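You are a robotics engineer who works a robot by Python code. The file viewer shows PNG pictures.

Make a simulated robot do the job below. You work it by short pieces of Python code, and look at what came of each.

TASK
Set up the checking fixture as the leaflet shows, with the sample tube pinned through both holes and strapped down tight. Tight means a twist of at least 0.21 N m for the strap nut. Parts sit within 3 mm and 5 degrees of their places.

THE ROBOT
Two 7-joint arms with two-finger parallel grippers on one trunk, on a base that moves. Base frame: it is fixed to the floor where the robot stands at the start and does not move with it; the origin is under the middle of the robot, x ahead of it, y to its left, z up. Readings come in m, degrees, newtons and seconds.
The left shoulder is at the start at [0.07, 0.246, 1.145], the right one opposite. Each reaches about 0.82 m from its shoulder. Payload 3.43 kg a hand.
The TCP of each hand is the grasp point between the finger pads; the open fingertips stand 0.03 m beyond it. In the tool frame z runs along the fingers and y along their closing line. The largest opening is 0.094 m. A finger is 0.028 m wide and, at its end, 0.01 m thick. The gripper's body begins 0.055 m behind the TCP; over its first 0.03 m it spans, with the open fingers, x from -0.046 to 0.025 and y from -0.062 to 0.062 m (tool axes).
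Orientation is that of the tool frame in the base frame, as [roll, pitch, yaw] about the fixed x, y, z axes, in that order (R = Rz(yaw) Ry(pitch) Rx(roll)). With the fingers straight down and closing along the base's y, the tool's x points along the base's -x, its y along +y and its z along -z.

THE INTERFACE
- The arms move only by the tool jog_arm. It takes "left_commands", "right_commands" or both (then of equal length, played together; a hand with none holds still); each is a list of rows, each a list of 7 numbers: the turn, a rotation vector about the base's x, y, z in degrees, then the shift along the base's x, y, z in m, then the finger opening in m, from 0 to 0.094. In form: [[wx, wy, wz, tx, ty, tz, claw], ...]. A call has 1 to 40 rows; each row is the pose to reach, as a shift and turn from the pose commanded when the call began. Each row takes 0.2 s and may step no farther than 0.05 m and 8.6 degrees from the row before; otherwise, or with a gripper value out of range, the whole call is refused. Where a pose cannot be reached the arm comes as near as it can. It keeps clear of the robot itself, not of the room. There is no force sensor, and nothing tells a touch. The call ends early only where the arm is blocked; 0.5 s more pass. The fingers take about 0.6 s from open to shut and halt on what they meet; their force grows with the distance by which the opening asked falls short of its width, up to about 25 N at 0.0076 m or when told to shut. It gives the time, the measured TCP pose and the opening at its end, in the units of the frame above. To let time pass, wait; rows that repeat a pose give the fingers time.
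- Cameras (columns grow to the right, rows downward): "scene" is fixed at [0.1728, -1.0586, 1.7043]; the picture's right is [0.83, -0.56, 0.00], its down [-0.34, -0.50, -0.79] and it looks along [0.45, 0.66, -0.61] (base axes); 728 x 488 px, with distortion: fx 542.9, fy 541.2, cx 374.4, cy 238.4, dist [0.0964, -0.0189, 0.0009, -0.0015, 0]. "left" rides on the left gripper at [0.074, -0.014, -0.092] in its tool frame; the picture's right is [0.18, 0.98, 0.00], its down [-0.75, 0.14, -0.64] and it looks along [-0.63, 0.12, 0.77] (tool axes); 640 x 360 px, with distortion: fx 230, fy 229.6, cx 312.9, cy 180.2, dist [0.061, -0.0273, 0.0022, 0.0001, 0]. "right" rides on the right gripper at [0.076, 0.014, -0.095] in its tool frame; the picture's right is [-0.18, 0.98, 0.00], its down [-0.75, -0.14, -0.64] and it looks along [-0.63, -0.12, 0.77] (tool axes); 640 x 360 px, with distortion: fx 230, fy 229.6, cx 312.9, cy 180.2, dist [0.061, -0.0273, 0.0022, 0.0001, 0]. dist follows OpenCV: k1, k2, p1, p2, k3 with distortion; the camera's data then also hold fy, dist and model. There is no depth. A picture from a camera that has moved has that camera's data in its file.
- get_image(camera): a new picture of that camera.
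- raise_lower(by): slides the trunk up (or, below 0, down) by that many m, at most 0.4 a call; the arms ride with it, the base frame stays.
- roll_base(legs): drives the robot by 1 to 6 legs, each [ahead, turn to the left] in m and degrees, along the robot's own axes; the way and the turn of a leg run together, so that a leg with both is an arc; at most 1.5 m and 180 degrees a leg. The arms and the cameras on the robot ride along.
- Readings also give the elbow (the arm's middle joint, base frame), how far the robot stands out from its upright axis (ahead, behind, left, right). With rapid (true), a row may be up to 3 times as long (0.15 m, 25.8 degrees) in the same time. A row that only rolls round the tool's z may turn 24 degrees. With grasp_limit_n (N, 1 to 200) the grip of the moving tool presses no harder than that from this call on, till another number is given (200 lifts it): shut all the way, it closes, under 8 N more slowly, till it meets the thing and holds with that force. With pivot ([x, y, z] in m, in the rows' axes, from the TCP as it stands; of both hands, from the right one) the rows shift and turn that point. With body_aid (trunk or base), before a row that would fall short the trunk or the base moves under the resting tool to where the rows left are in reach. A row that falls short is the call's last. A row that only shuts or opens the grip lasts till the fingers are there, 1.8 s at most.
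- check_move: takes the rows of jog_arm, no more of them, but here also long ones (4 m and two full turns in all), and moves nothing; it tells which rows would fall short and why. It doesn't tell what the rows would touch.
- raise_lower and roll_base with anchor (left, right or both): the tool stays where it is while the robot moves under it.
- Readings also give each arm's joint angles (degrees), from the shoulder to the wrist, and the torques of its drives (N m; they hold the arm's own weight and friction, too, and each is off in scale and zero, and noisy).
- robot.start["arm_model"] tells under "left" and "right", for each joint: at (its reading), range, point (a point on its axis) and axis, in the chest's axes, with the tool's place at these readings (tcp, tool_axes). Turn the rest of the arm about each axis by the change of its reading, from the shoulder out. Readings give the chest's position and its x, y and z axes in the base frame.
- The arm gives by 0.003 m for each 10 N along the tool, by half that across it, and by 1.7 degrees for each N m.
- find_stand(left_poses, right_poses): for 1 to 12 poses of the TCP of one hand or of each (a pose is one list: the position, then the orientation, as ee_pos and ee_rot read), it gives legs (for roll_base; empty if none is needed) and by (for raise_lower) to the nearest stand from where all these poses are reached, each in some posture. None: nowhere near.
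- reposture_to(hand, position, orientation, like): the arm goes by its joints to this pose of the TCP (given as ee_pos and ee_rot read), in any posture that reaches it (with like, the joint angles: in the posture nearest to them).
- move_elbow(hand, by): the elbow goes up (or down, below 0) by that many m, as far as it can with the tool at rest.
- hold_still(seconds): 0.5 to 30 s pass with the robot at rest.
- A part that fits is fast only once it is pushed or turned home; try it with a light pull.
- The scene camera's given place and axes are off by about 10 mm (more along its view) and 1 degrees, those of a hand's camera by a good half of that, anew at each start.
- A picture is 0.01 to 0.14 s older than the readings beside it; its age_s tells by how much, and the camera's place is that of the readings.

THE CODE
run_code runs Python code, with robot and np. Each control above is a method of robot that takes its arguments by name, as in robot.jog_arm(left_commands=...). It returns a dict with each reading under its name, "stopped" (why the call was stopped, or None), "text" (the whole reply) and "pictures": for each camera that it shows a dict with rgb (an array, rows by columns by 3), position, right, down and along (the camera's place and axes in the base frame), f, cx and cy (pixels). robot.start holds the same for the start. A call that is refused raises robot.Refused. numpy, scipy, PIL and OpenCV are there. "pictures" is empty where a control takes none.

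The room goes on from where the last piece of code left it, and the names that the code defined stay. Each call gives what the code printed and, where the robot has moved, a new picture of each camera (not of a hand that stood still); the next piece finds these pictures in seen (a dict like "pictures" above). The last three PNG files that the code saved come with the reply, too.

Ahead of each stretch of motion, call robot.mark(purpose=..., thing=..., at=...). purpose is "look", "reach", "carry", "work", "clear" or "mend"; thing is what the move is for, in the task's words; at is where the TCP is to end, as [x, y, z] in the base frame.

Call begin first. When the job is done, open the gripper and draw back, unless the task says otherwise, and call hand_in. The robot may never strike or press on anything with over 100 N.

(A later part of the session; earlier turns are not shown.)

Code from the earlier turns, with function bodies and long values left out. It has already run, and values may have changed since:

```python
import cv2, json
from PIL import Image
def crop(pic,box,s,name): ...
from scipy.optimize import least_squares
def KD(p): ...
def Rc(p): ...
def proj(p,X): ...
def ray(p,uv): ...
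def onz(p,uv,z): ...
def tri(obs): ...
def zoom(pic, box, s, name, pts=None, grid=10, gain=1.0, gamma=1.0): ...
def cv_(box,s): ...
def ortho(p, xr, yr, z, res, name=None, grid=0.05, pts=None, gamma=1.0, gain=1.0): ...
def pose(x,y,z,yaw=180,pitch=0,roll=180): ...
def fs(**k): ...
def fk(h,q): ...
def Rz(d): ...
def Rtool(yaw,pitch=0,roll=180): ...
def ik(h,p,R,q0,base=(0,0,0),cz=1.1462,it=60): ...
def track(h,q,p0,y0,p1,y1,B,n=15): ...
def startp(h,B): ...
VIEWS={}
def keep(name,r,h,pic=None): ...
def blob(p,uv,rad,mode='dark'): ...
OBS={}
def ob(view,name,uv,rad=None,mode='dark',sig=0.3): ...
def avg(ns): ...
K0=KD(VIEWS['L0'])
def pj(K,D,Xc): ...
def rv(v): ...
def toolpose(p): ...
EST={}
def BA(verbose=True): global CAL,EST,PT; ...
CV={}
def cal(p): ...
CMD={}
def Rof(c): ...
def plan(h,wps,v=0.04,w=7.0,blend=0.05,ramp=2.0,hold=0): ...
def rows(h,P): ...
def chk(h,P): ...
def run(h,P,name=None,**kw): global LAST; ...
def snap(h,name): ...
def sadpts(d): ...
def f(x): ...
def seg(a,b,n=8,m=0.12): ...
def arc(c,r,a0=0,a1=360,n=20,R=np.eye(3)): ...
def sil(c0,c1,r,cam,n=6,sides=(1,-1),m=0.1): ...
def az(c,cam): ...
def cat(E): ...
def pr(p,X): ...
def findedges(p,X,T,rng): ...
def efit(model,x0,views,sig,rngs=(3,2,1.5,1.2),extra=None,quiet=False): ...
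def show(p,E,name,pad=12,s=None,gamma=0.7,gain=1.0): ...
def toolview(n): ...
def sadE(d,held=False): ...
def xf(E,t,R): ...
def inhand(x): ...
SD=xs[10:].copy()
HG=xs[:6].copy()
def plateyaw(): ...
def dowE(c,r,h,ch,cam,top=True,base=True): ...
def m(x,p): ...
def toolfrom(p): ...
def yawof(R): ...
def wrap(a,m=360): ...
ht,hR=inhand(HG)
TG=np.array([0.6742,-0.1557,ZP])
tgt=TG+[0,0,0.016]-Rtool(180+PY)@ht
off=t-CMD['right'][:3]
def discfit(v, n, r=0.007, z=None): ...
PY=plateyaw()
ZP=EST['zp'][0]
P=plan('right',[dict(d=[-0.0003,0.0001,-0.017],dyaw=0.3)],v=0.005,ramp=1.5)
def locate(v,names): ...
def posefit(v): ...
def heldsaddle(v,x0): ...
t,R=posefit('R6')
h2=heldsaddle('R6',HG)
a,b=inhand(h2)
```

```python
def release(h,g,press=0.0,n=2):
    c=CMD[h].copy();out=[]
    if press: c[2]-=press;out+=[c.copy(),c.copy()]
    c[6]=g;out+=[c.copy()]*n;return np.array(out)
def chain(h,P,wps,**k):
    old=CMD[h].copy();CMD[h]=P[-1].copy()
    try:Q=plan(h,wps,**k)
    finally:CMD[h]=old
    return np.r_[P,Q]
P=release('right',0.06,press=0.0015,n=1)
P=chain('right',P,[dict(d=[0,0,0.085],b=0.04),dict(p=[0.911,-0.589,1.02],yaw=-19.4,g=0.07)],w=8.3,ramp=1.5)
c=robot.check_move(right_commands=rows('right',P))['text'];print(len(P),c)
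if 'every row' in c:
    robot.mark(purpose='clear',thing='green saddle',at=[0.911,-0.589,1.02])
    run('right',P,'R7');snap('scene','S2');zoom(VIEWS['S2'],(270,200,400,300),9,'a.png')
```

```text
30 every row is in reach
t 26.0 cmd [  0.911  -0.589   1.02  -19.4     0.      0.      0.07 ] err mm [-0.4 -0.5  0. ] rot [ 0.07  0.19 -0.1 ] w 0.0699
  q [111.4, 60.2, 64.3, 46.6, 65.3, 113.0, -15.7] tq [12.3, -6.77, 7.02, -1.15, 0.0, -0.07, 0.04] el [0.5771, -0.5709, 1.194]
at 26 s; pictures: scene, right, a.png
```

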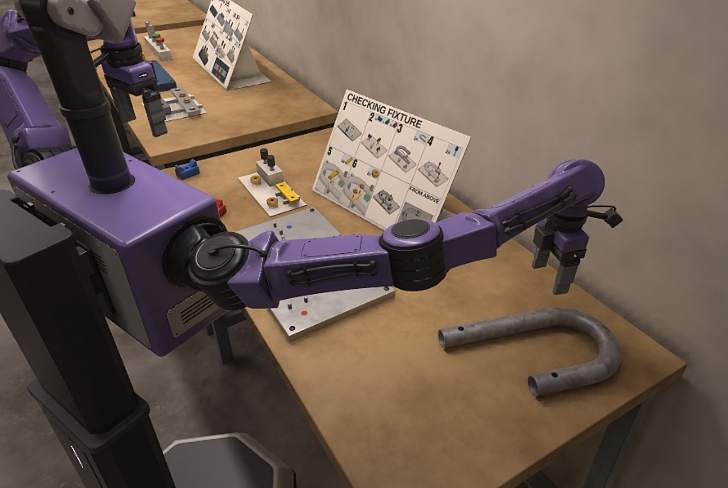

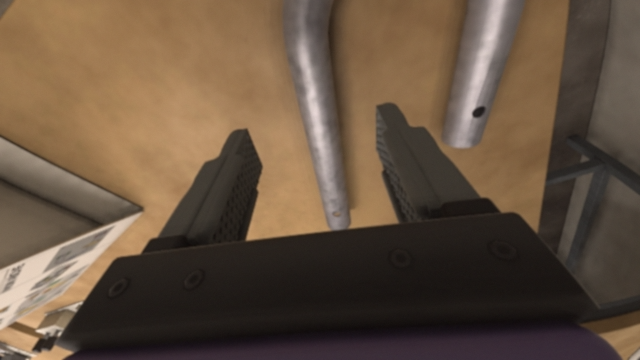

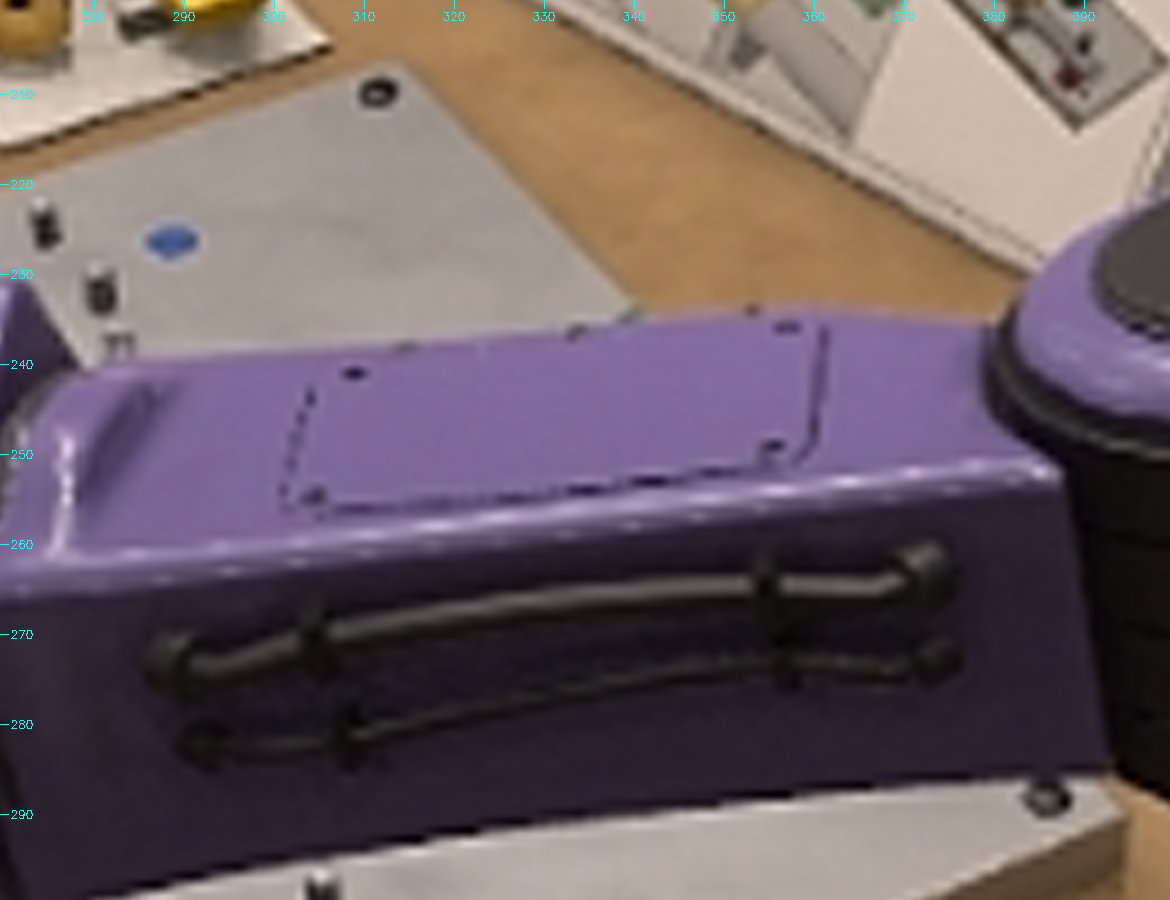

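```python
P=plan('left',[dict(p=[0.50,0.37,1.13],b=0.15),dict(p=[0.5266,0.4353,0.965],yaw=191.5,g=0.06)])
P2=chain('left',P,[dict(p=[0.5266,0.4353,0.892])])
c=robot.check_move(left_commands=rows('left',P2))['text'];print(len(P),c)
if 'every row' in c:
    robot.mark(purpose='reach',thing='blue saddle',at=[0.5266,0.4353,0.892])
    run('left',P,'L2')
    def fitsad(v,x0):
        return efit(lambda x,p:xf(sadE(SD),x[:3],Rz(x[3])),x0,[CV[v]],[0.004,0.004,0.002,4],rngs=(5,3,2,1.5))
    xb=fitsad('L2',[0.5266,0.4353,0.856,191.5]);show(CV['L2'],xf(sadE(SD),xb[:3],Rz(xb[3])),'a.png')
```

```text
15 every row is in reach
t 29.8 cmd [  0.5266   0.4353   0.965  191.5      0.       0.       0.06  ] err mm [ 0.4 -0.5  0. ] rot [-0.22  0.06  0.2 ] w 0.0598
  q [115.1, 77.9, 63.0, 90.0, -51.0, -106.3, 38.5] tq [11.95, -5.81, 7.55, -1.16, 0.11, -0.08, 0.02] el [0.1979, 0.3654, 1.1672]
fit [  0.527    0.4386   0.8553 190.1554] 
  sd [0.0001 0.0001 0.0003 0.1804] rms px 0.31 used 118 / 120
at 30 s; pictures: scene, left, a.png
```

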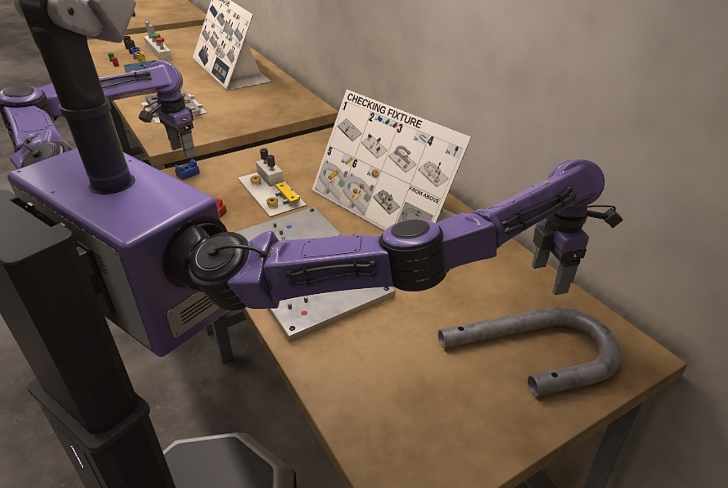

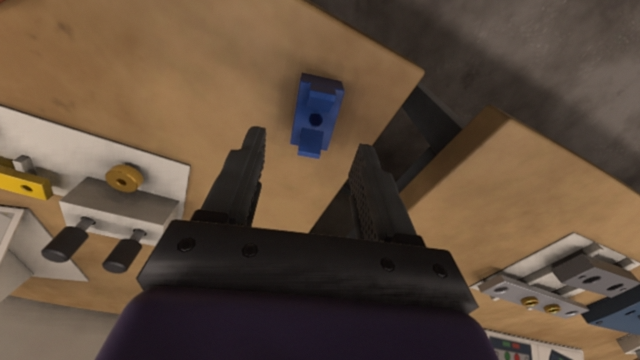

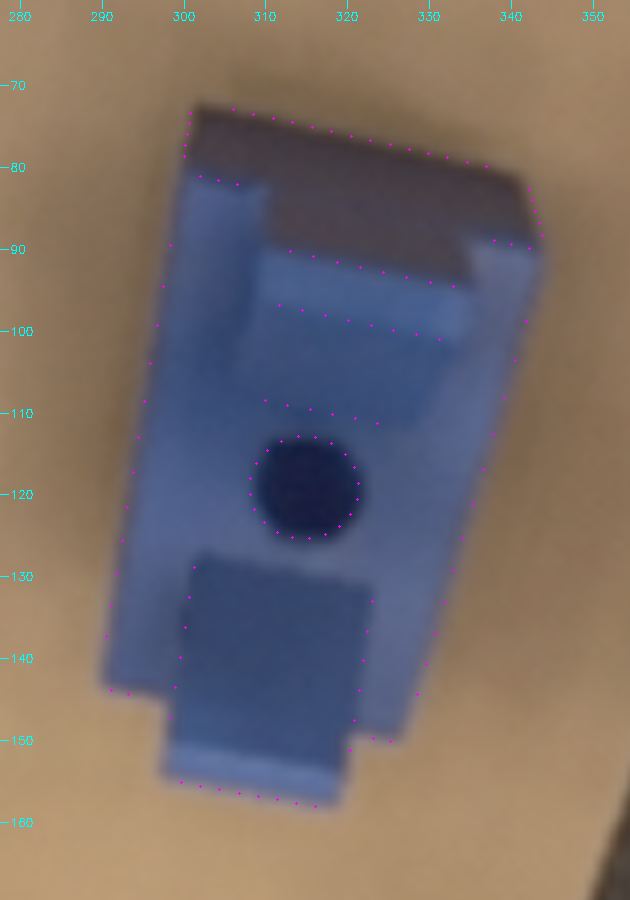

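```python
robot.mark(purpose='reach',thing='blue saddle',at=[0.527,0.4386,0.893])
P=plan('left',[dict(p=[0.527,0.4386,0.93],yaw=190.1),dict(p=[0.527,0.4386,0.893])],v=0.025)
g=P[-1].copy();g[6]=0.0
run('left',np.r_[P,[P[-1]],[g]],'L3')
HB=heldsaddle('L3',[0,0,0.037,0,0,0]);tv=toolview('L3');show(tv,xf(sadE(SD,True),*inhand(HB)),'a.png',gamma=0.5)
def pairE(x,p):
    c=np.array([x[0],x[1],ZP]);d=Rz(x[2])@[0.019,0,0];cam=p['position']
    return dowE(c-d,0.004,0.012,0.0015,cam)+dowE(c+d,0.004,0.012,0.0015,cam)
bl=PT['dB']+Rz(PY)@[-0.03,0,0];rd=PT['dR']+Rz(PY)@[0,0.03,0];print(bl,rd,CAL)
for v in ('R1','R0','S0'): efit(pairE,[bl[0],bl[1],PY+90],[CV[v]],[0.003,0.003,3],rngs=(1.5,1.2))
for v in ('L1','L0','S0'): efit(pairE,[rd[0],rd[1],PY],[CV[v]],[0.003,0.003,3],rngs=(1.5,1.2))
show(CV['R1'],pairE([bl[0],bl[1],PY+90],CV['R1']),'b.png');show(CV['L1'],pairE([rd[0],rd[1],PY],CV['L1']),'c.png')
```

```text
t 32.2 cmd [  0.527    0.4386   0.893  190.1      0.       0.       0.    ] err mm [ 0.1  0.8 -1. ] rot [-0.13  0.18  0.1 ] w 0.0355
  q [108.3, 76.4, 58.7, 88.2, -57.8, -91.7, 29.9] tq [11.77, -4.16, 7.48, -1.12, 0.17, -0.05, 0.02] el [0.2105, 0.3674, 1.158]
fit [-0.0017  0.0003  0.0368 -0.0074  0.3715 -0.3014] 
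  sd [0.0001 0.0002 0.0002 0.4708 0.1095 0.2353] rms px 0.21 used 99 / 108
[0.6063 0.0026 0.8765] [ 0.5182 -0.2674  0.8766] {'left': (array([ 0.0845, -0.0132, -0.1005]), array([[ 0.1794, -0.7529, -0.6332],
       [ 0.9838,  0.1384,  0.1141],
       [ 0.0018, -0.6434,  0.7655]])), 'right': (array([ 0.0654,  0.0126, -0.0861]), array([[-0.1861, -0.7519, -0.6325],
       [ 0.9825, -0.1398, -0.123 ],
       [ 0.0041, -0.6443,  0.7648]]))}
fit [ 0.6075  0.0033 87.2051] 
  sd [0.0002 0.0002 0.5076] rms px 0.33 used 48 / 48
fit [ 0.6075  0.0027 87.1032] 
  sd [0.0003 0.0002 0.9695] rms px 0.17 used 33 / 48
fit [ 0.6057  0.0012 87.3119] 
  sd [0.0004 0.0007 0.9017] rms px 0.49 used 48 / 48
fit [ 0.5176 -0.2675 -2.3664] 
  sd [0.0002 0.0002 0.4863] rms px 0.36 used 44 / 48
fit [ 0.5188 -0.2684 -1.9435] 
  sd [0.0003 0.0003 0.7625] rms px 0.27 used 33 / 48
fit [ 0.5184 -0.267  -2.4005] 
  sd [0.0002 0.0003 0.9057] rms px 0.11 used 34 / 48
at 32 s; pictures: scene, left, a.png, b.png, c.png
```

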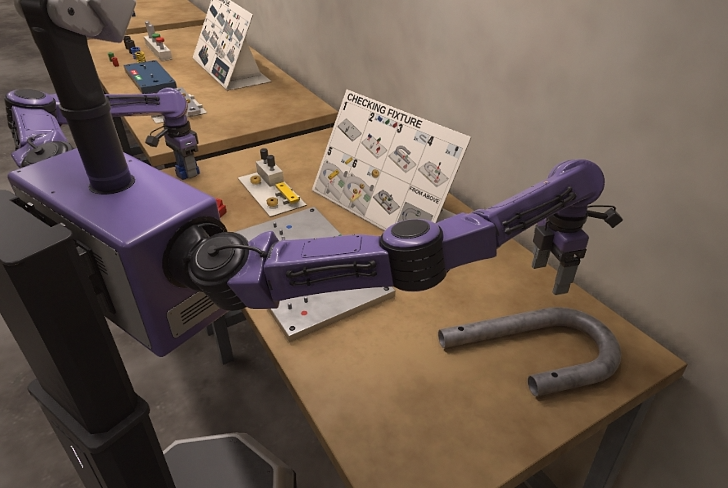

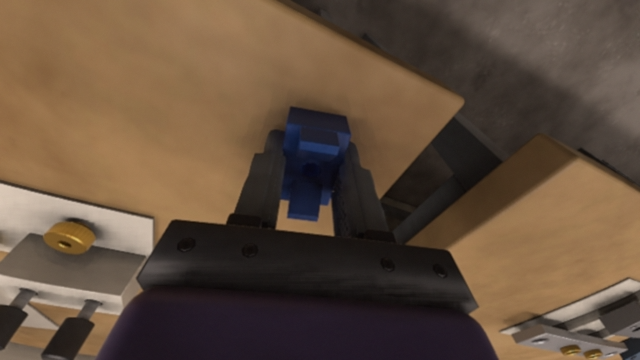

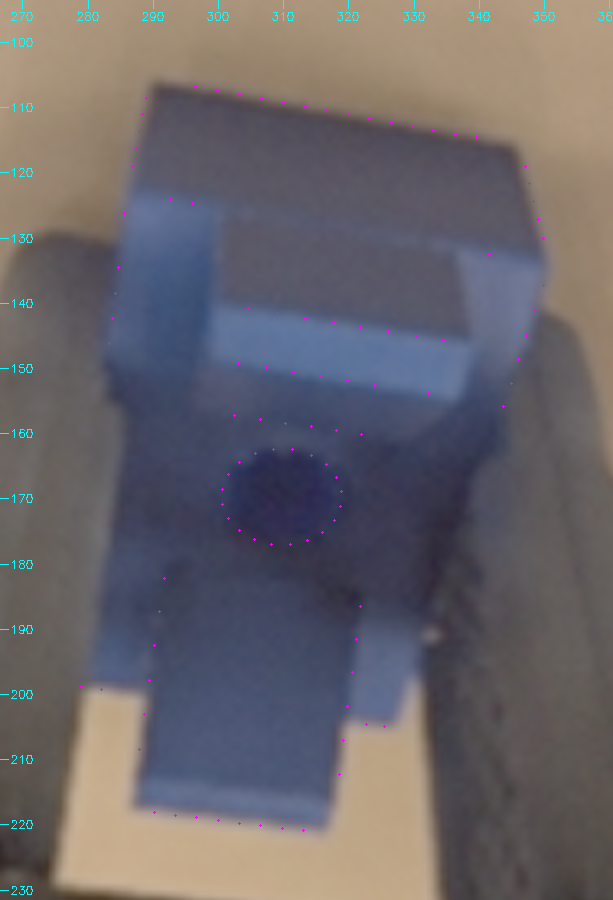

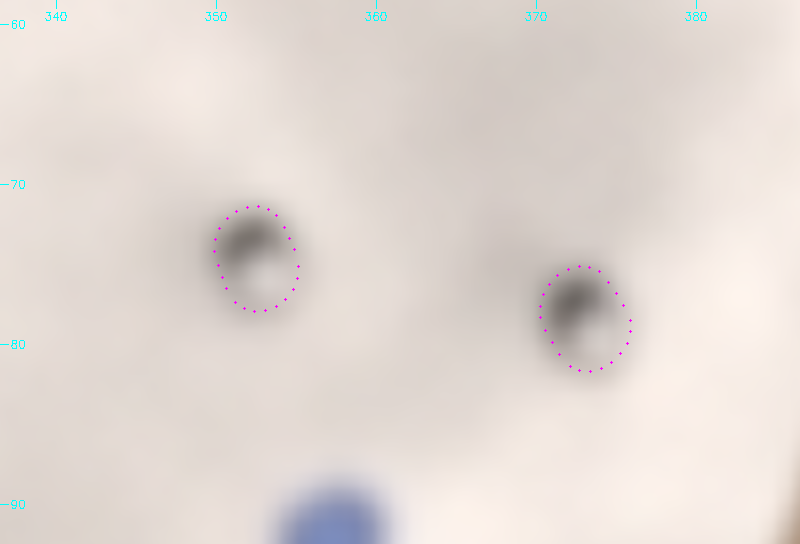

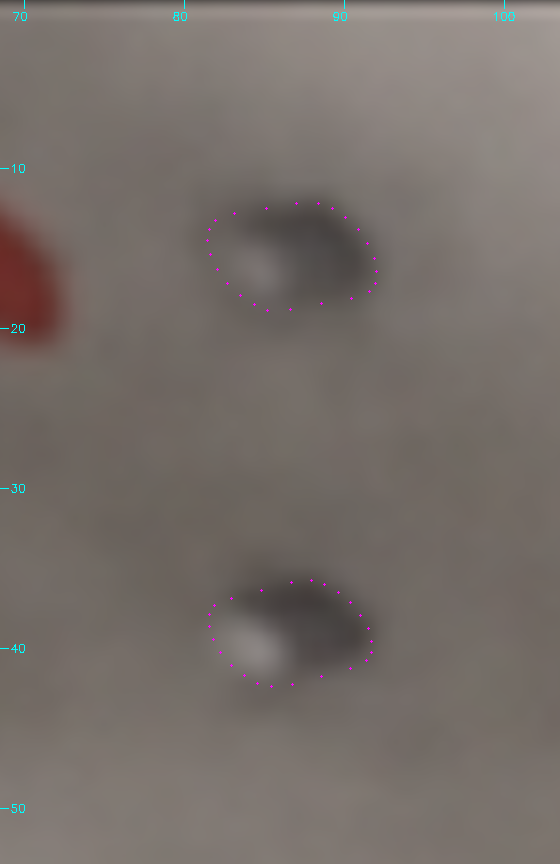

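```python
ht,hR=inhand(HB);TB=PT['dB']+Rz(PY)@[-0.0298,0,0]
yaw=90+PY-wrap(yawof(Rtool(0)@hR))
tgt=TB+[0,0,0.019]-Rtool(yaw)@ht;print(yaw,tgt)
P=plan('left',[dict(d=[0,0,0.08],b=0.05),dict(p=[tgt[0],tgt[1],0.985],yaw=yaw,b=0.04),dict(p=tgt)])
c=robot.check_move(left_commands=rows('left',P))['text'];print(len(P),c)
if 'every row' in c:
    robot.mark(purpose='carry',thing='blue saddle',at=[float(a) for a in tgt-[0,0,0.019]])
    run('left',P,'L4')
```

```text
87.42988438826616 [0.6063 0.0042 0.9323]
19 every row is in reach
t 36.6 cmd [ 0.6063  0.0042  0.9323 87.4299  0.      0.      0.    ] err mm [-2.1  0.2  0.1] rot [-0.08  0.4   0.17] w 0.0355
  q [98.1, 31.1, 78.1, 109.4, -56.3, -96.6, -3.6] tq [14.67, -0.58, 7.87, -1.14, -0.07, 0.03, -0.02] el [0.4143, 0.273, 1.1764]
at 37 s; pictures: scene, left
```

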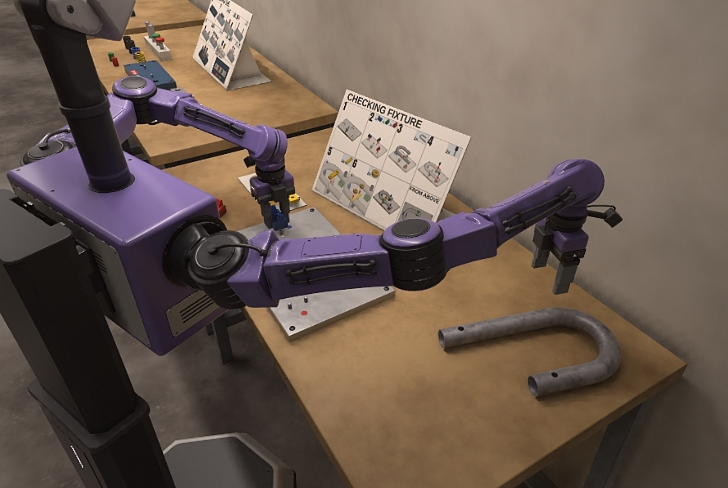

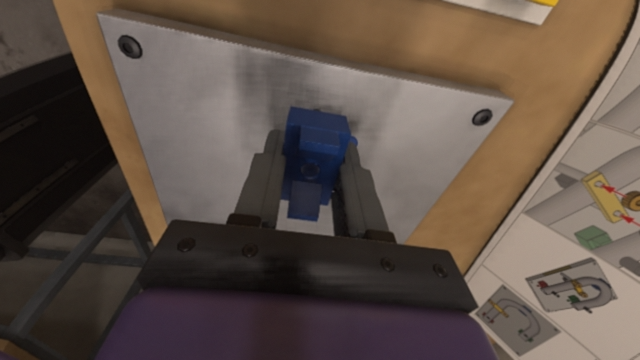

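```python
locate('L4',['sNL','sFL'])
ob('L2','nut2',(122.5,181.3),sig=0.6);ob('L2','strap2',(26.5,188.3),sig=0.6)
BA(False);PY=plateyaw();ZP=EST['zp'][0];TB=PT['dB']+Rz(PY)@[-0.0298,0,0]
t,R=toolfrom(CV['L4']);HB=heldsaddle('L4',HB);ht,hR=inhand(HB)
print('tool',t,'saddle',t+R@ht,yawof(R@hR),(R@hR)[:,2],'target',TB,PY+90)
p=CV['L4'];show(p,pairE([TB[0],TB[1],PY+90],p)+[arc(PT['dB'],0.007)],'a.png',gamma=0.7)
show(p,[arc(PT['sNL'],0.0063)],'b.png')
Image.fromarray(p['rgb'][60:360,460:640]).rotate(-120,expand=True,resample=Image.BICUBIC).resize((1300,1150),Image.LANCZOS).point(lambda v:255*(v/255)**0.7).save('c.png')
```

```text
cost 37.41280346922884 n 122
mleft [ 0.0028 -0.003  -0.0147 -0.0027 -0.0039  0.0028] [0.0005 0.0009 0.0013 0.0023 0.0023 0.0017]
mright [ 0.0004  0.0019  0.0123 -0.0036 -0.0036 -0.0018] [0.0004 0.0009 0.0011 0.0024 0.0024 0.0018]
scene [-0.0048  0.0077 -0.0008  0.0084  0.0091  0.0037] [0.0045 0.004  0.003  0.0031 0.0033 0.0028]
tip [0.0131 0.0008 0.0299 0.0005] [0.0002 0.0006 0.001  0.0006]
scr [ 0.0241 -0.0623  0.0387  0.0211 -0.0215 -0.0392] [0.001  0.0013 0.0008 0.0006 0.0004 0.0006]
zp [0.877  0.8775] [0.0015 0.0014]
b0 [ 0.0016  0.0005 -0.0006] [0.0012 0.0015 0.0021]
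fit [-0.0002 -0.      0.0359  0.1814  0.4744 -0.4546] 
  sd [0.0001 0.0002 0.0002 0.4843 0.1402 0.2446] rms px 0.39 used 102 / 108
tool [0.605  0.0041 0.9323] saddle [0.6047 0.0038 0.8964] 87.12622391954464 [0.0102 0.0099 0.9999] target [0.6055 0.0028 0.877 ] 87.12469221370468
at 37 s; pictures: a.png, b.png, c.png
```

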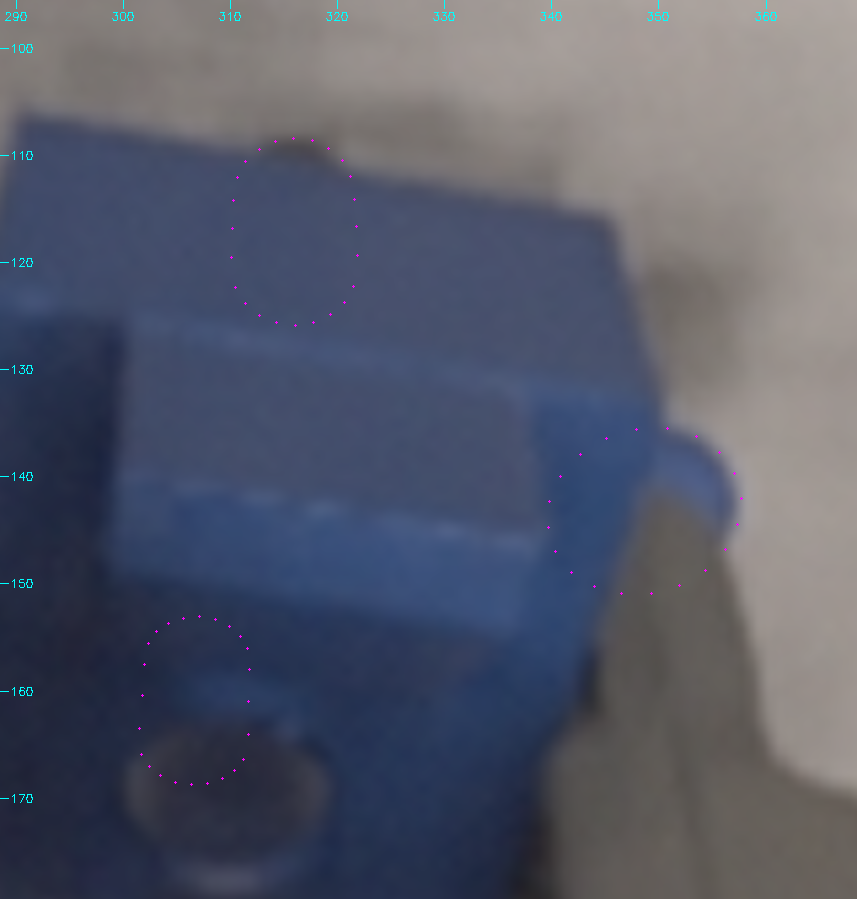

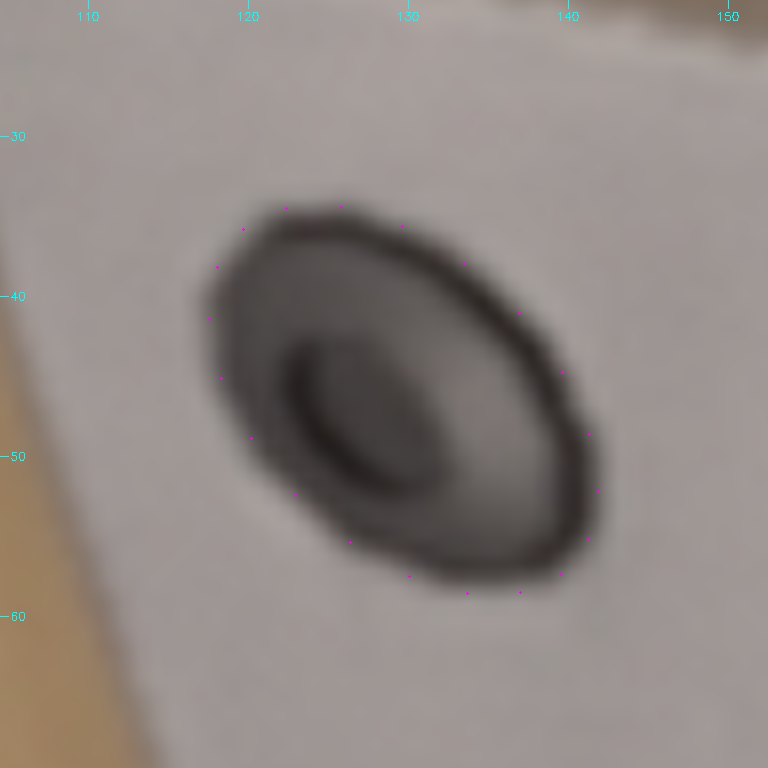

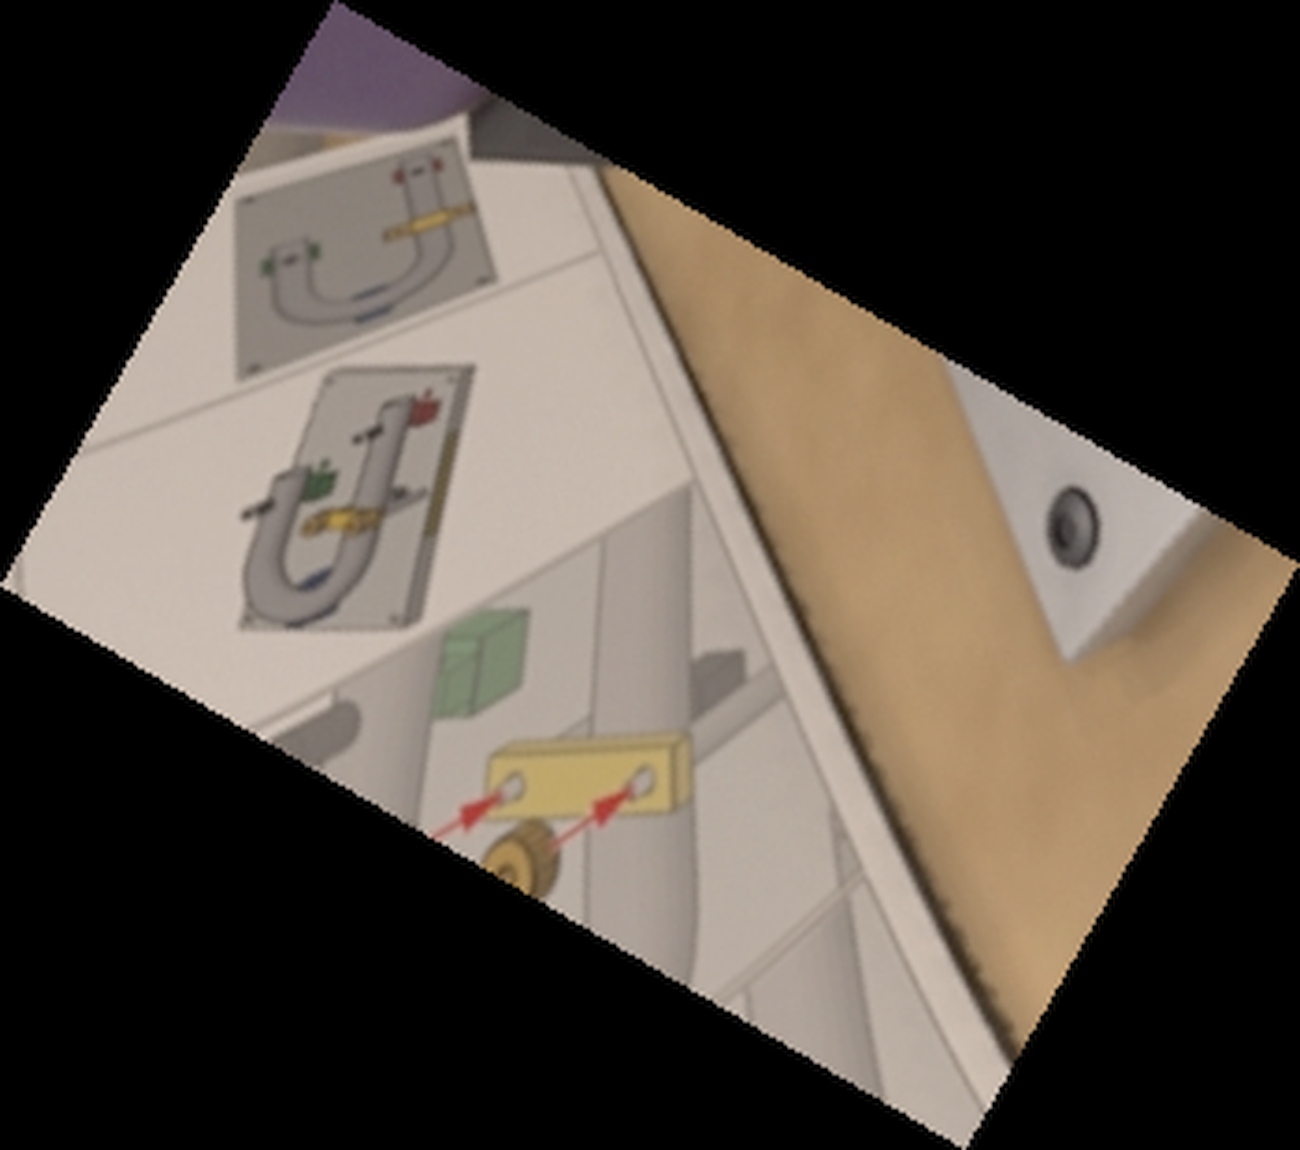

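```python
P=plan('left',[dict(d=[0.0008,-0.0008,-0.004],tilt=[0.15,-0.3],b=0.002),dict(d=[0,0,-0.0175])],v=0.005,ramp=1.5)
run('left',P,'L5')
locate('L5',['sNL','sFL']);t,R=posefit('L5');h2=heldsaddle('L5',HB);a,b=inhand(h2)
print('tool',t,'saddle',t+R@a,yawof(R@b),(R@b)[:,2],'ZP',ZP,TB)
```

```text
t 38.0 cmd [ 0.6071  0.0034  0.9108 87.4299  0.15   -0.3     0.    ] err mm [-0.9 -0.7  0.7] rot [-0.15  0.2   0.07] w 0.0355
  q [96.0, 30.6, 77.6, 109.1, -59.5, -95.1, -3.8] tq [15.74, -0.38, 7.77, -1.92, -0.56, 0.01, 0.06] el [0.4172, 0.2713, 1.16]
posefit L5 d [-0.1  0.7  0.8  0.3 -0.2 -0.8] res [-0.1 -0.1  0.1  0.1]
fit [-0.0002 -0.      0.0359  0.2273  0.5504 -0.4803] 
  sd [0.0001 0.0002 0.0002 0.4499 0.148  0.2398] rms px 0.33 used 104 / 108
tool [0.6055 0.0027 0.9123] saddle [0.6055 0.0025 0.8764] 86.92844446725213 [0.0037 0.0093 0.9999] ZP 0.8770487426691106 [0.6055 0.0028 0.877 ]
at 38 s; pictures: scene, left
```

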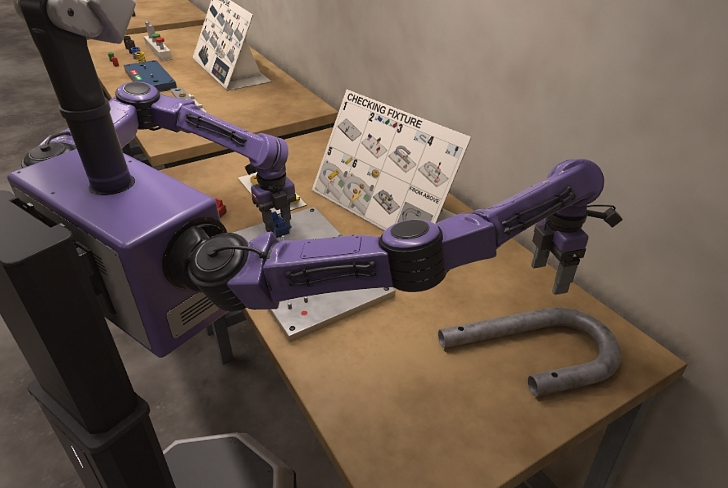

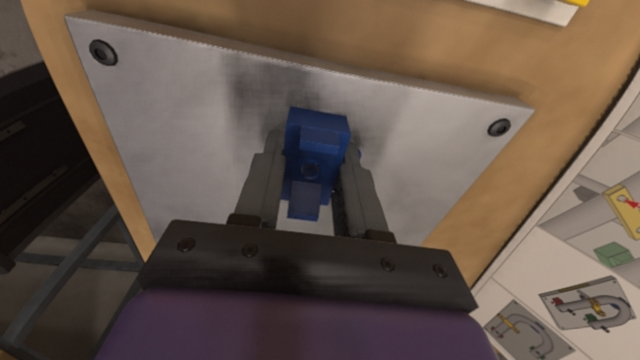

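```python
xr=efit(lambda x,p:xf(sadE(SD),x[:3],Rz(x[3])),[*PT['redhole'][:2],0.857,202],[CV['L1']],[0.002,0.002,0.001,6],rngs=(2,1.5,1.2))
P=release('left',0.06,n=2)
P=chain('left',P,[dict(d=[0,0,0.065],b=0.03),dict(p=[xr[0],xr[1],0.965],yaw=xr[3]-180,tilt=[0,0])],w=8,ramp=1.5)
P2=chain('left',P,[dict(d=[0,0,-0.072])])
c=robot.check_move(left_commands=rows('left',P2))['text'];print(len(P),c)
if 'every row' in c:
    robot.mark(purpose='reach',thing='red saddle',at=[float(xr[0]),float(xr[1]),0.893])
    run('left',P,'L6')
    xr=fitsad('L6',[xr[0],xr[1],0.857,xr[3]-180]);show(CV['L6'],xf(sadE(SD),xr[:3],Rz(xr[3])),'a.png')
```

```text
fit [  0.5076   0.1835   0.8543 212.166 ] 
  sd [0.0009 0.0007 0.0021 0.4366] rms px 0.30 used 110 / 120
12 every row is in reach
t 41.2 cmd [ 0.5076  0.1835  0.965  32.166   0.      0.      0.06  ] err mm [-0.3 -0.  -0.5] rot [ 0.12  0.19 -0.07] w 0.0604
  q [98.1, 73.3, 85.2, 129.0, -50.3, -110.9, -73.8] tq [10.51, -1.07, 6.55, -0.94, 0.09, -0.09, -0.03] el [0.229, 0.3647, 1.1468]
fit [ 0.505   0.1836  0.856  32.1315] 
  sd [0.0001 0.0001 0.0003 0.192 ] rms px 0.27 used 120 / 120
at 41 s; pictures: scene, left, a.png
```

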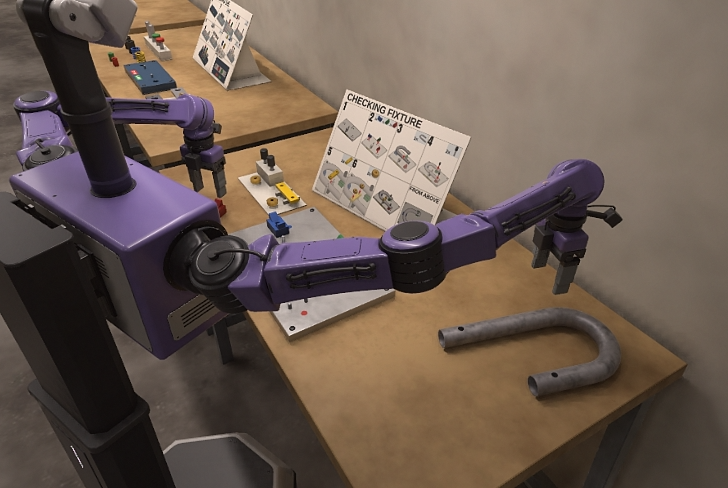

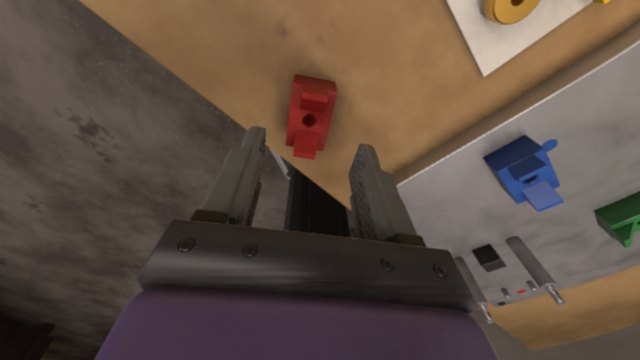

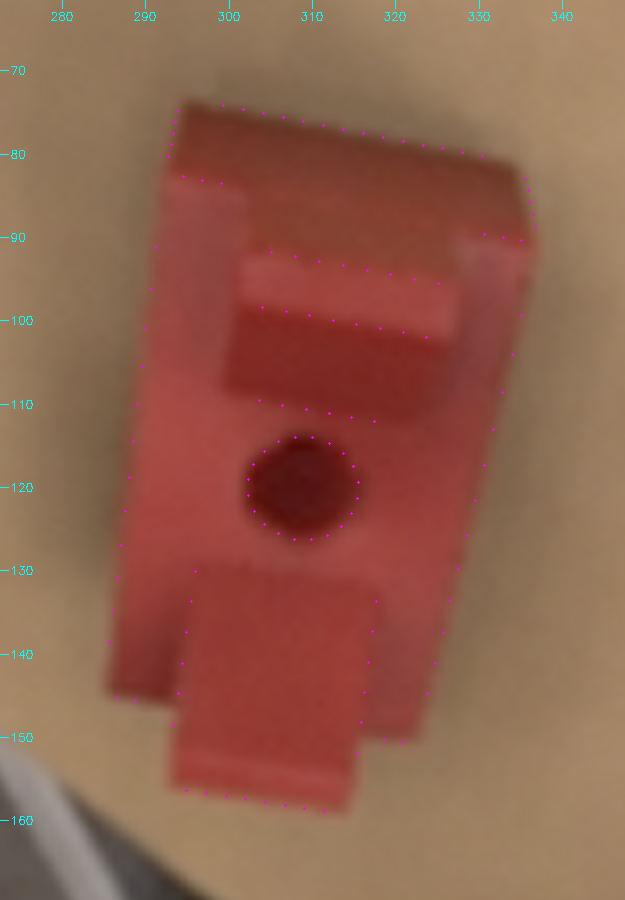

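```python
ob('L6','redhole',pr(CV['L6'],[xr[0],xr[1],xr[2]+SD[2]])[0],sig=0.2)
ob('L6','dR',(521.5,291.5),5,'r',0.5)
BA(False);PY=plateyaw();ZP=EST['zp'][0]
xr=fitsad('L6',xr); t,R=toolfrom(CV['L6']); print('tool',t)
robot.mark(purpose='reach',thing='red saddle',at=[float(xr[0]),float(xr[1]),0.893])
P=plan('left',[dict(p=[xr[0],xr[1],0.93],yaw=xr[3]),dict(p=[xr[0],xr[1],0.893])],v=0.025)
g=P[-1].copy();g[6]=0.0
r=run('left',np.r_[P,[P[-1]],[g]],'L7')
HR=heldsaddle('L7',[0,0,0.036,0,0,0]);ht,hR=inhand(HR);TR_=PT['dR']+Rz(PY)@[0,0.03,0]
yaw=PY-wrap(yawof(Rtool(0)@hR));tgt=TR_+[0,0,0.019]-Rtool(yaw)@ht;print(yaw,tgt)
P=plan('left',[dict(d=[0,0,0.125],b=0.08),dict(p=[tgt[0],tgt[1],1.025],yaw=yaw,b=0.05),dict(p=tgt)])
c=robot.check_move(left_commands=rows('left',P))['text'];print(len(P),c)
if 'every row' in c and 0.034<r['left_grip_width']<0.037:
    robot.mark(purpose='carry',thing='red saddle',at=[float(a) for a in tgt-[0,0,0.019]])
    run('left',P,'L8')
```

```text
cost 41.48373012080977 n 130
mleft [ 0.0025 -0.0033 -0.0156 -0.0038 -0.002   0.0028] [0.0004 0.0009 0.0012 0.002  0.0019 0.0016]
mright [ 0.0002  0.0018  0.0117 -0.0038 -0.0025 -0.0015] [0.0004 0.0009 0.0011 0.0023 0.0022 0.0017]
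scene [-0.0056  0.0082 -0.0012  0.0089  0.0093  0.0035] [0.0043 0.004  0.003  0.003  0.0031 0.0028]
tip [0.0132 0.0011 0.0299 0.0008] [0.0002 0.0006 0.001  0.0006]
scr [ 0.0242 -0.0624  0.0392  0.0215 -0.0216 -0.0394] [0.0009 0.0013 0.0008 0.0006 0.0004 0.0006]
zp [0.8772 0.8776] [0.0015 0.0014]
b0 [ 0.0012  0.0003 -0.0006] [0.0011 0.0015 0.002 ]
fit [ 0.5061  0.1836  0.8569 32.1864] 
  sd [0.0001 0.0001 0.0003 0.1935] rms px 0.28 used 120 / 120
tool [0.5081 0.1832 0.965 ]
t 43.3 cmd [ 0.5061  0.1836  0.893  32.1864  0.      0.      0.    ] err mm [ 1.3 -0.9 -2.6] rot [-0.08  0.31  0.11] w 0.0355
  q [90.4, 72.6, 79.6, 128.6, -65.8, -99.0, -78.6] tq [10.44, -0.64, 6.27, 0.98, 0.0, 0.02, 0.02] el [0.231, 0.3658, 1.1335]
fit [-0.0006  0.      0.0341 -0.1295  0.339  -0.2477] 
  sd [0.0001 0.0002 0.0002 0.498  0.1613 0.2542] rms px 0.33 used 95 / 108
-2.642810787730866 [ 0.5171 -0.2669  0.9303]
18 every row is in reach
t 47.4 cmd [ 0.5171 -0.2669  0.9303 -2.6428  0.      0.      0.    ] err mm [-1.5 -1.7 -0.7] rot [ 0.3  -0.01  0.04] w 0.0355
  q [96.7, -14.3, 84.7, 94.9, -53.5, -99.5, -61.1] tq [11.1, 0.5, 7.95, -1.42, -0.11, 0.09, -0.05] el [0.4896, 0.0637, 1.1595]
at 47 s; pictures: scene, left
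```

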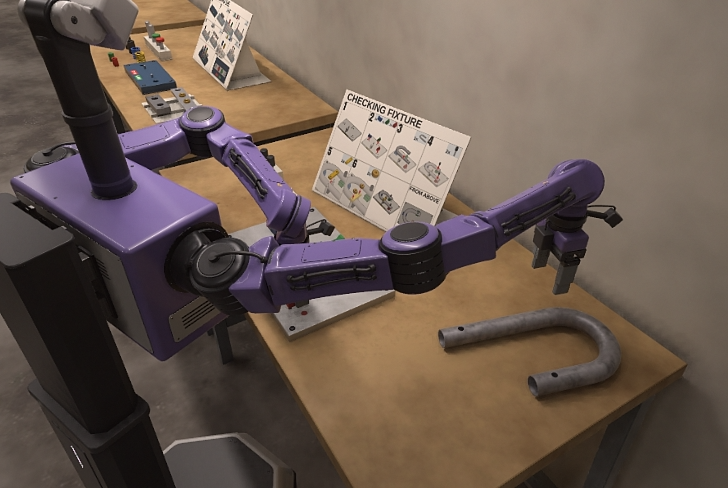

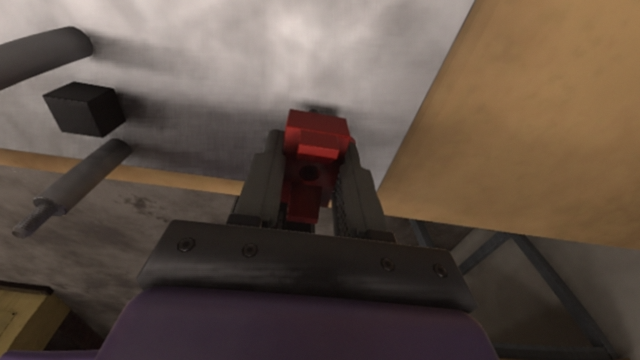

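```python
def PO(): return np.r_[np.mean([PT[n][:2] for n in ('sNL','sNR','sFL','sFR')],0),ZP]
def P2W(x): return PO()+np.array(x)@Rz(PY).T
def W2P(x): return (np.array(x)-PO())@Rz(PY)
# mask of the gripper in a hand picture
def gripmask(p,held=None):
    m=np.zeros((360,640),np.uint8)
    if p['cam']=='scene': return None
    t,R=CAL[p['cam']];w=p['w']/2
    def hull(X): cv2.fillConvexPoly(m,cv2.convexHull(np.round(pj(*K0,(np.array(X)-t)@R)).astype(np.int32)),1)
    for s in (1,-1):
        hull([[x,s*y,z] for x in (-.015,.016) for y in (w-0.001,w+.012) for z in (.031,0)])
        hull([[x,s*y,z] for x in (-.018,.018) for y in (w-0.001,w+.02) for z in (.012,-.05)])
    poly={'left':[(175,218),(450,247),(480,305),(500,360),(95,360),(135,280)],'right':[(112,256),(520,210),(600,305),(625,360),(50,360),(52,345)]}[p['cam']]
    cv2.fillPoly(m,[np.int32(poly)],1)
    if held is not None: hull(held)
    return cv2.dilate(m,np.ones((7,7),np.uint8))
_fe=findedges
def findedges(p,X,T,rng):
    e,n,w=_fe(p,X,T,rng)
    Xc=(X-p['position'])@Rc(p);w=w*((Xc[:,2]>0.02)&(np.hypot(Xc[:,0],Xc[:,1])<1.65*Xc[:,2]))
    if p.get('mask') is not None:
        u=np.clip(np.round(e).astype(int),0,[639,359]);w=w*(p['mask'][u[:,1],u[:,0]]==0)
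    return e,n,w
def masked(v,held=None):
    p=dict(CV[v]);p['mask']=gripmask(p,held);return p
def plateE(d,n=30):
    x0,x1,y0,y1=d;C=[P2W(c) for c in ([x0,y0,0],[x0,y1,0],[x1,y1,0],[x1,y0,0])]
    return [seg(C[i],C[(i+1)%4],n,0.02) for i in range(4)]
for n in ('sNL','sNR','sFL','sFR','dR','dG','dB'):print(n,W2P(PT[n]))
for v in ('L4','L5','R4','R5','R1','L1','R0'):
    print(v,end=' ');efit(lambda x,p:plateE(x),[-0.129,0.129,-0.199,0.199],[masked(v)],[0.003]*4,rngs=(2,1.5,1.2))
zoom(VIEWS['L8'],(260,90,380,220),8,'a.png',gamma=0.6)
zoom(VIEWS['L8'],(0,10,200,250),4.5,'b.png',gamma=0.6)
```

```text
sNL [-0.1149  0.1846  0.0005]
sNR [-0.1148 -0.1847  0.0005]
sFL [0.1149 0.1848 0.0006]
sFR [ 0.1148 -0.1847  0.0004]
dR [-0.0747 -0.1576  0.    ]
dG [ 0.0751 -0.0382 -0.    ]
dB [ 0.03    0.1466 -0.    ]
L4 fit [-0.128   0.1282 -0.199   0.1989] 
  sd [0.0001 0.0001 0.003  0.0001] rms px 0.24 used 54 / 120
L5 fit [-0.128   0.1282 -0.199   0.1991] 
  sd [0.0001 0.0001 0.003  0.    ] rms px 0.26 used 54 / 120
R4 fit [-0.129   0.1286 -0.1981  0.1983] 
  sd [0.003  0.0001 0.0001 0.0002] rms px 0.19 used 41 / 120
R5 fit [-0.129   0.1283 -0.1982  0.1983] 
  sd [0.003  0.0001 0.0001 0.0004] rms px 0.05 used 28 / 120
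R1 fit [-0.129   0.1281 -0.198   0.1985] 
  sd [0.003  0.0002 0.0002 0.0001] rms px 0.10 used 78 / 120
L1 fit [-0.1299  0.1281 -0.1976  0.1988] 
  sd [0.0002 0.0003 0.0002 0.0002] rms px 0.19 used 92 / 120
R0 fit [-0.1299  0.1274 -0.198   0.1985] 
  sd [0.0002 0.0003 0.0004 0.0002] rms px 0.12 used 91 / 120
at 47 s; pictures: a.png, b.png
```

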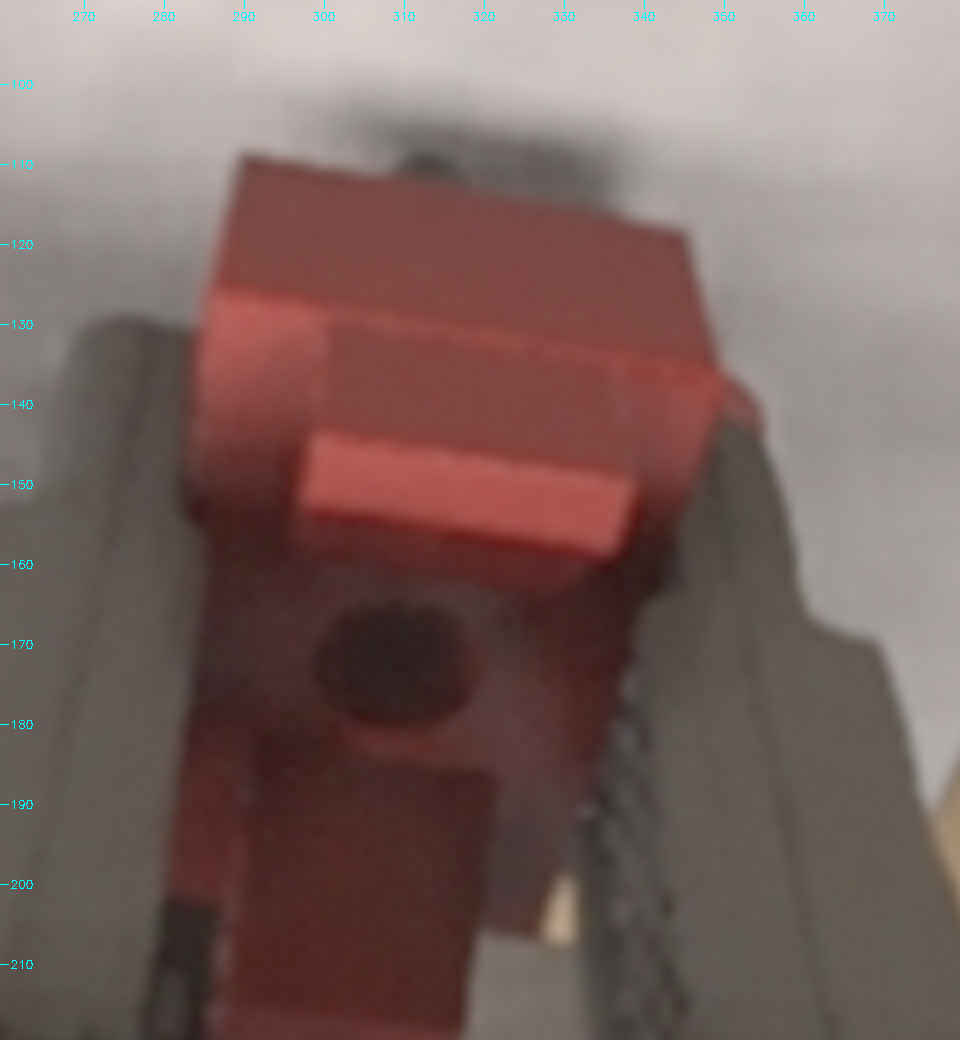

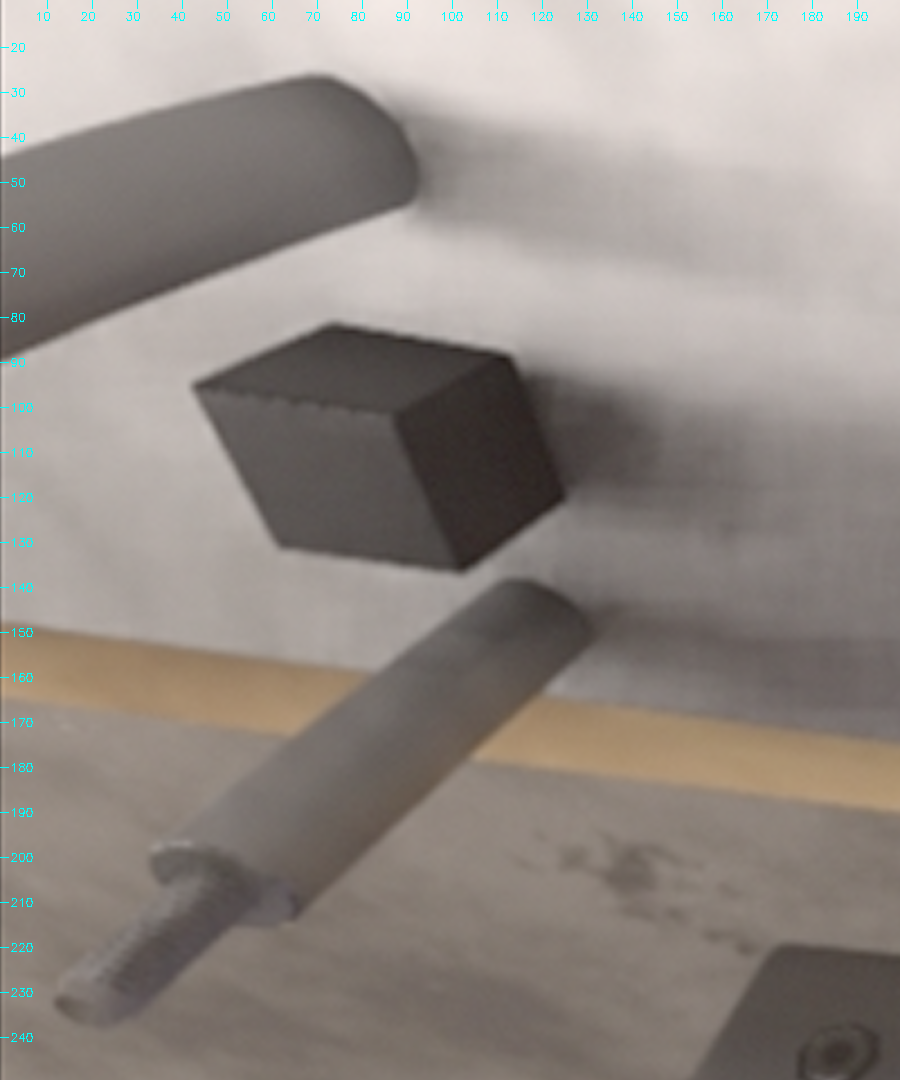

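```python
PD=[-0.1282,0.1282,-0.1984,0.1984]
def edgepose(v,Efun,mask=True,rngs=(4,2.5,1.5,1.2),sig=(0.001,0.002),p=None):
    if p is None:
        p=cal(VIEWS[v]); p['mask']=gripmask(p) if mask else None
    c=p['T']
    def m(d,q):
        Rm=rv(d[3:]);return [((X-c-d[:3])@Rm+c,T@Rm) for X,T in Efun(q)]
    d=efit(m,np.zeros(6),[p],[sig[0]]*3+[sig[1]]*3,rngs=rngs)
    Rm=rv(d[3:]);q=dict(p);Rw=Rm@Rc(p);q.update(position=c+d[:3]+Rm@(p['position']-c),right=Rw[:,0],down=Rw[:,1],along=Rw[:,2]);CV[v]=q
    return toolfrom(q)
t,R=edgepose('L8',lambda q:plateE(PD,60))
HR=heldsaddle('L8',HR);ht,hR=inhand(HR)
print('tool',t,'saddle',t+R@ht,yawof(R@hR),(R@hR)[:,2],'target',TR_,PY)
p=CV['L8'];show(p,pairE([TR_[0],TR_[1],PY],p)+[arc(PT['dR'],0.007)],'a.png',gamma=0.7)
def postE(c,r,h,rs,hs,cam):
    c=np.array(c);a=az(c,cam);z=np.array([0,0,1.])
    return [arc(c,r,a-70,a+70,7)]+sil(c,c+h*z,r,cam,8)+[arc(c+h*z,r,a-90,a+90,7)]+sil(c+(h+0.008)*z,c+(hs-0.002)*z,rs,cam,4)+[arc(c+(hs-0.001)*z,rs,a+120,a+240,5)]
def postsE(x,p): return postE(P2W([x[0]-x[2],x[1],0]),*x[3:7],p['position'])+postE(P2W([x[0]+x[2],x[1],0]),*x[3:7],p['position'])
XP=efit(postsE,[-0.0747,0.016,0.036,0.008,0.06,0.004,0.08],[masked(v) for v in ('L1','R0','L0')]+[CV['S0']],[0.001,0.003,0.002,0.001,0.005,0.001,0.005],rngs=(2,1.5,1.2))
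XP=efit(postsE,XP,[masked(v) for v in ('L1','L8','R0','L0')]+[CV['S0']],[0.001,0.003,0.002,0.001,0.005,0.001,0.005],rngs=(4,2,1.5,1.2))
show(p,postsE(XP,p),'b.png');show(CV['S0'],postsE(XP,CV['S0']),'c.png')
```

```text
fit [ 0.0008 -0.0003 -0.0005  0.0012 -0.0003  0.0015] 
  sd [0.0008 0.0005 0.0008 0.0019 0.0019 0.0015] rms px 0.08 used 51 / 240
fit [-0.0005  0.      0.0341 -0.0201  0.1573 -0.0586] 
  sd [0.0002 0.0002 0.0002 0.4988 0.1228 0.2612] rms px 0.30 used 90 / 108
tool [ 0.5164 -0.2693  0.9293] saddle [ 0.5158 -0.2692  0.8952] -2.5481018368313295 [ 0.0031 -0.0046  1.    ] target [ 0.5165 -0.2669  0.8772] -2.89050057959264
fit [-0.0746  0.0122  0.0358  0.0077  0.0607  0.0046  0.078 ] 
  sd [0.0001 0.0001 0.0001 0.0001 0.0003 0.0001 0.0003] rms px 0.26 used 277 / 344
fit [-0.0751  0.0119  0.0359  0.0079  0.0621  0.0041  0.0794] 
  sd [0.0001 0.0001 0.     0.     0.0002 0.0001 0.0002] rms px 0.35 used 329 / 430
at 47 s; pictures: a.png, b.png, c.png
```

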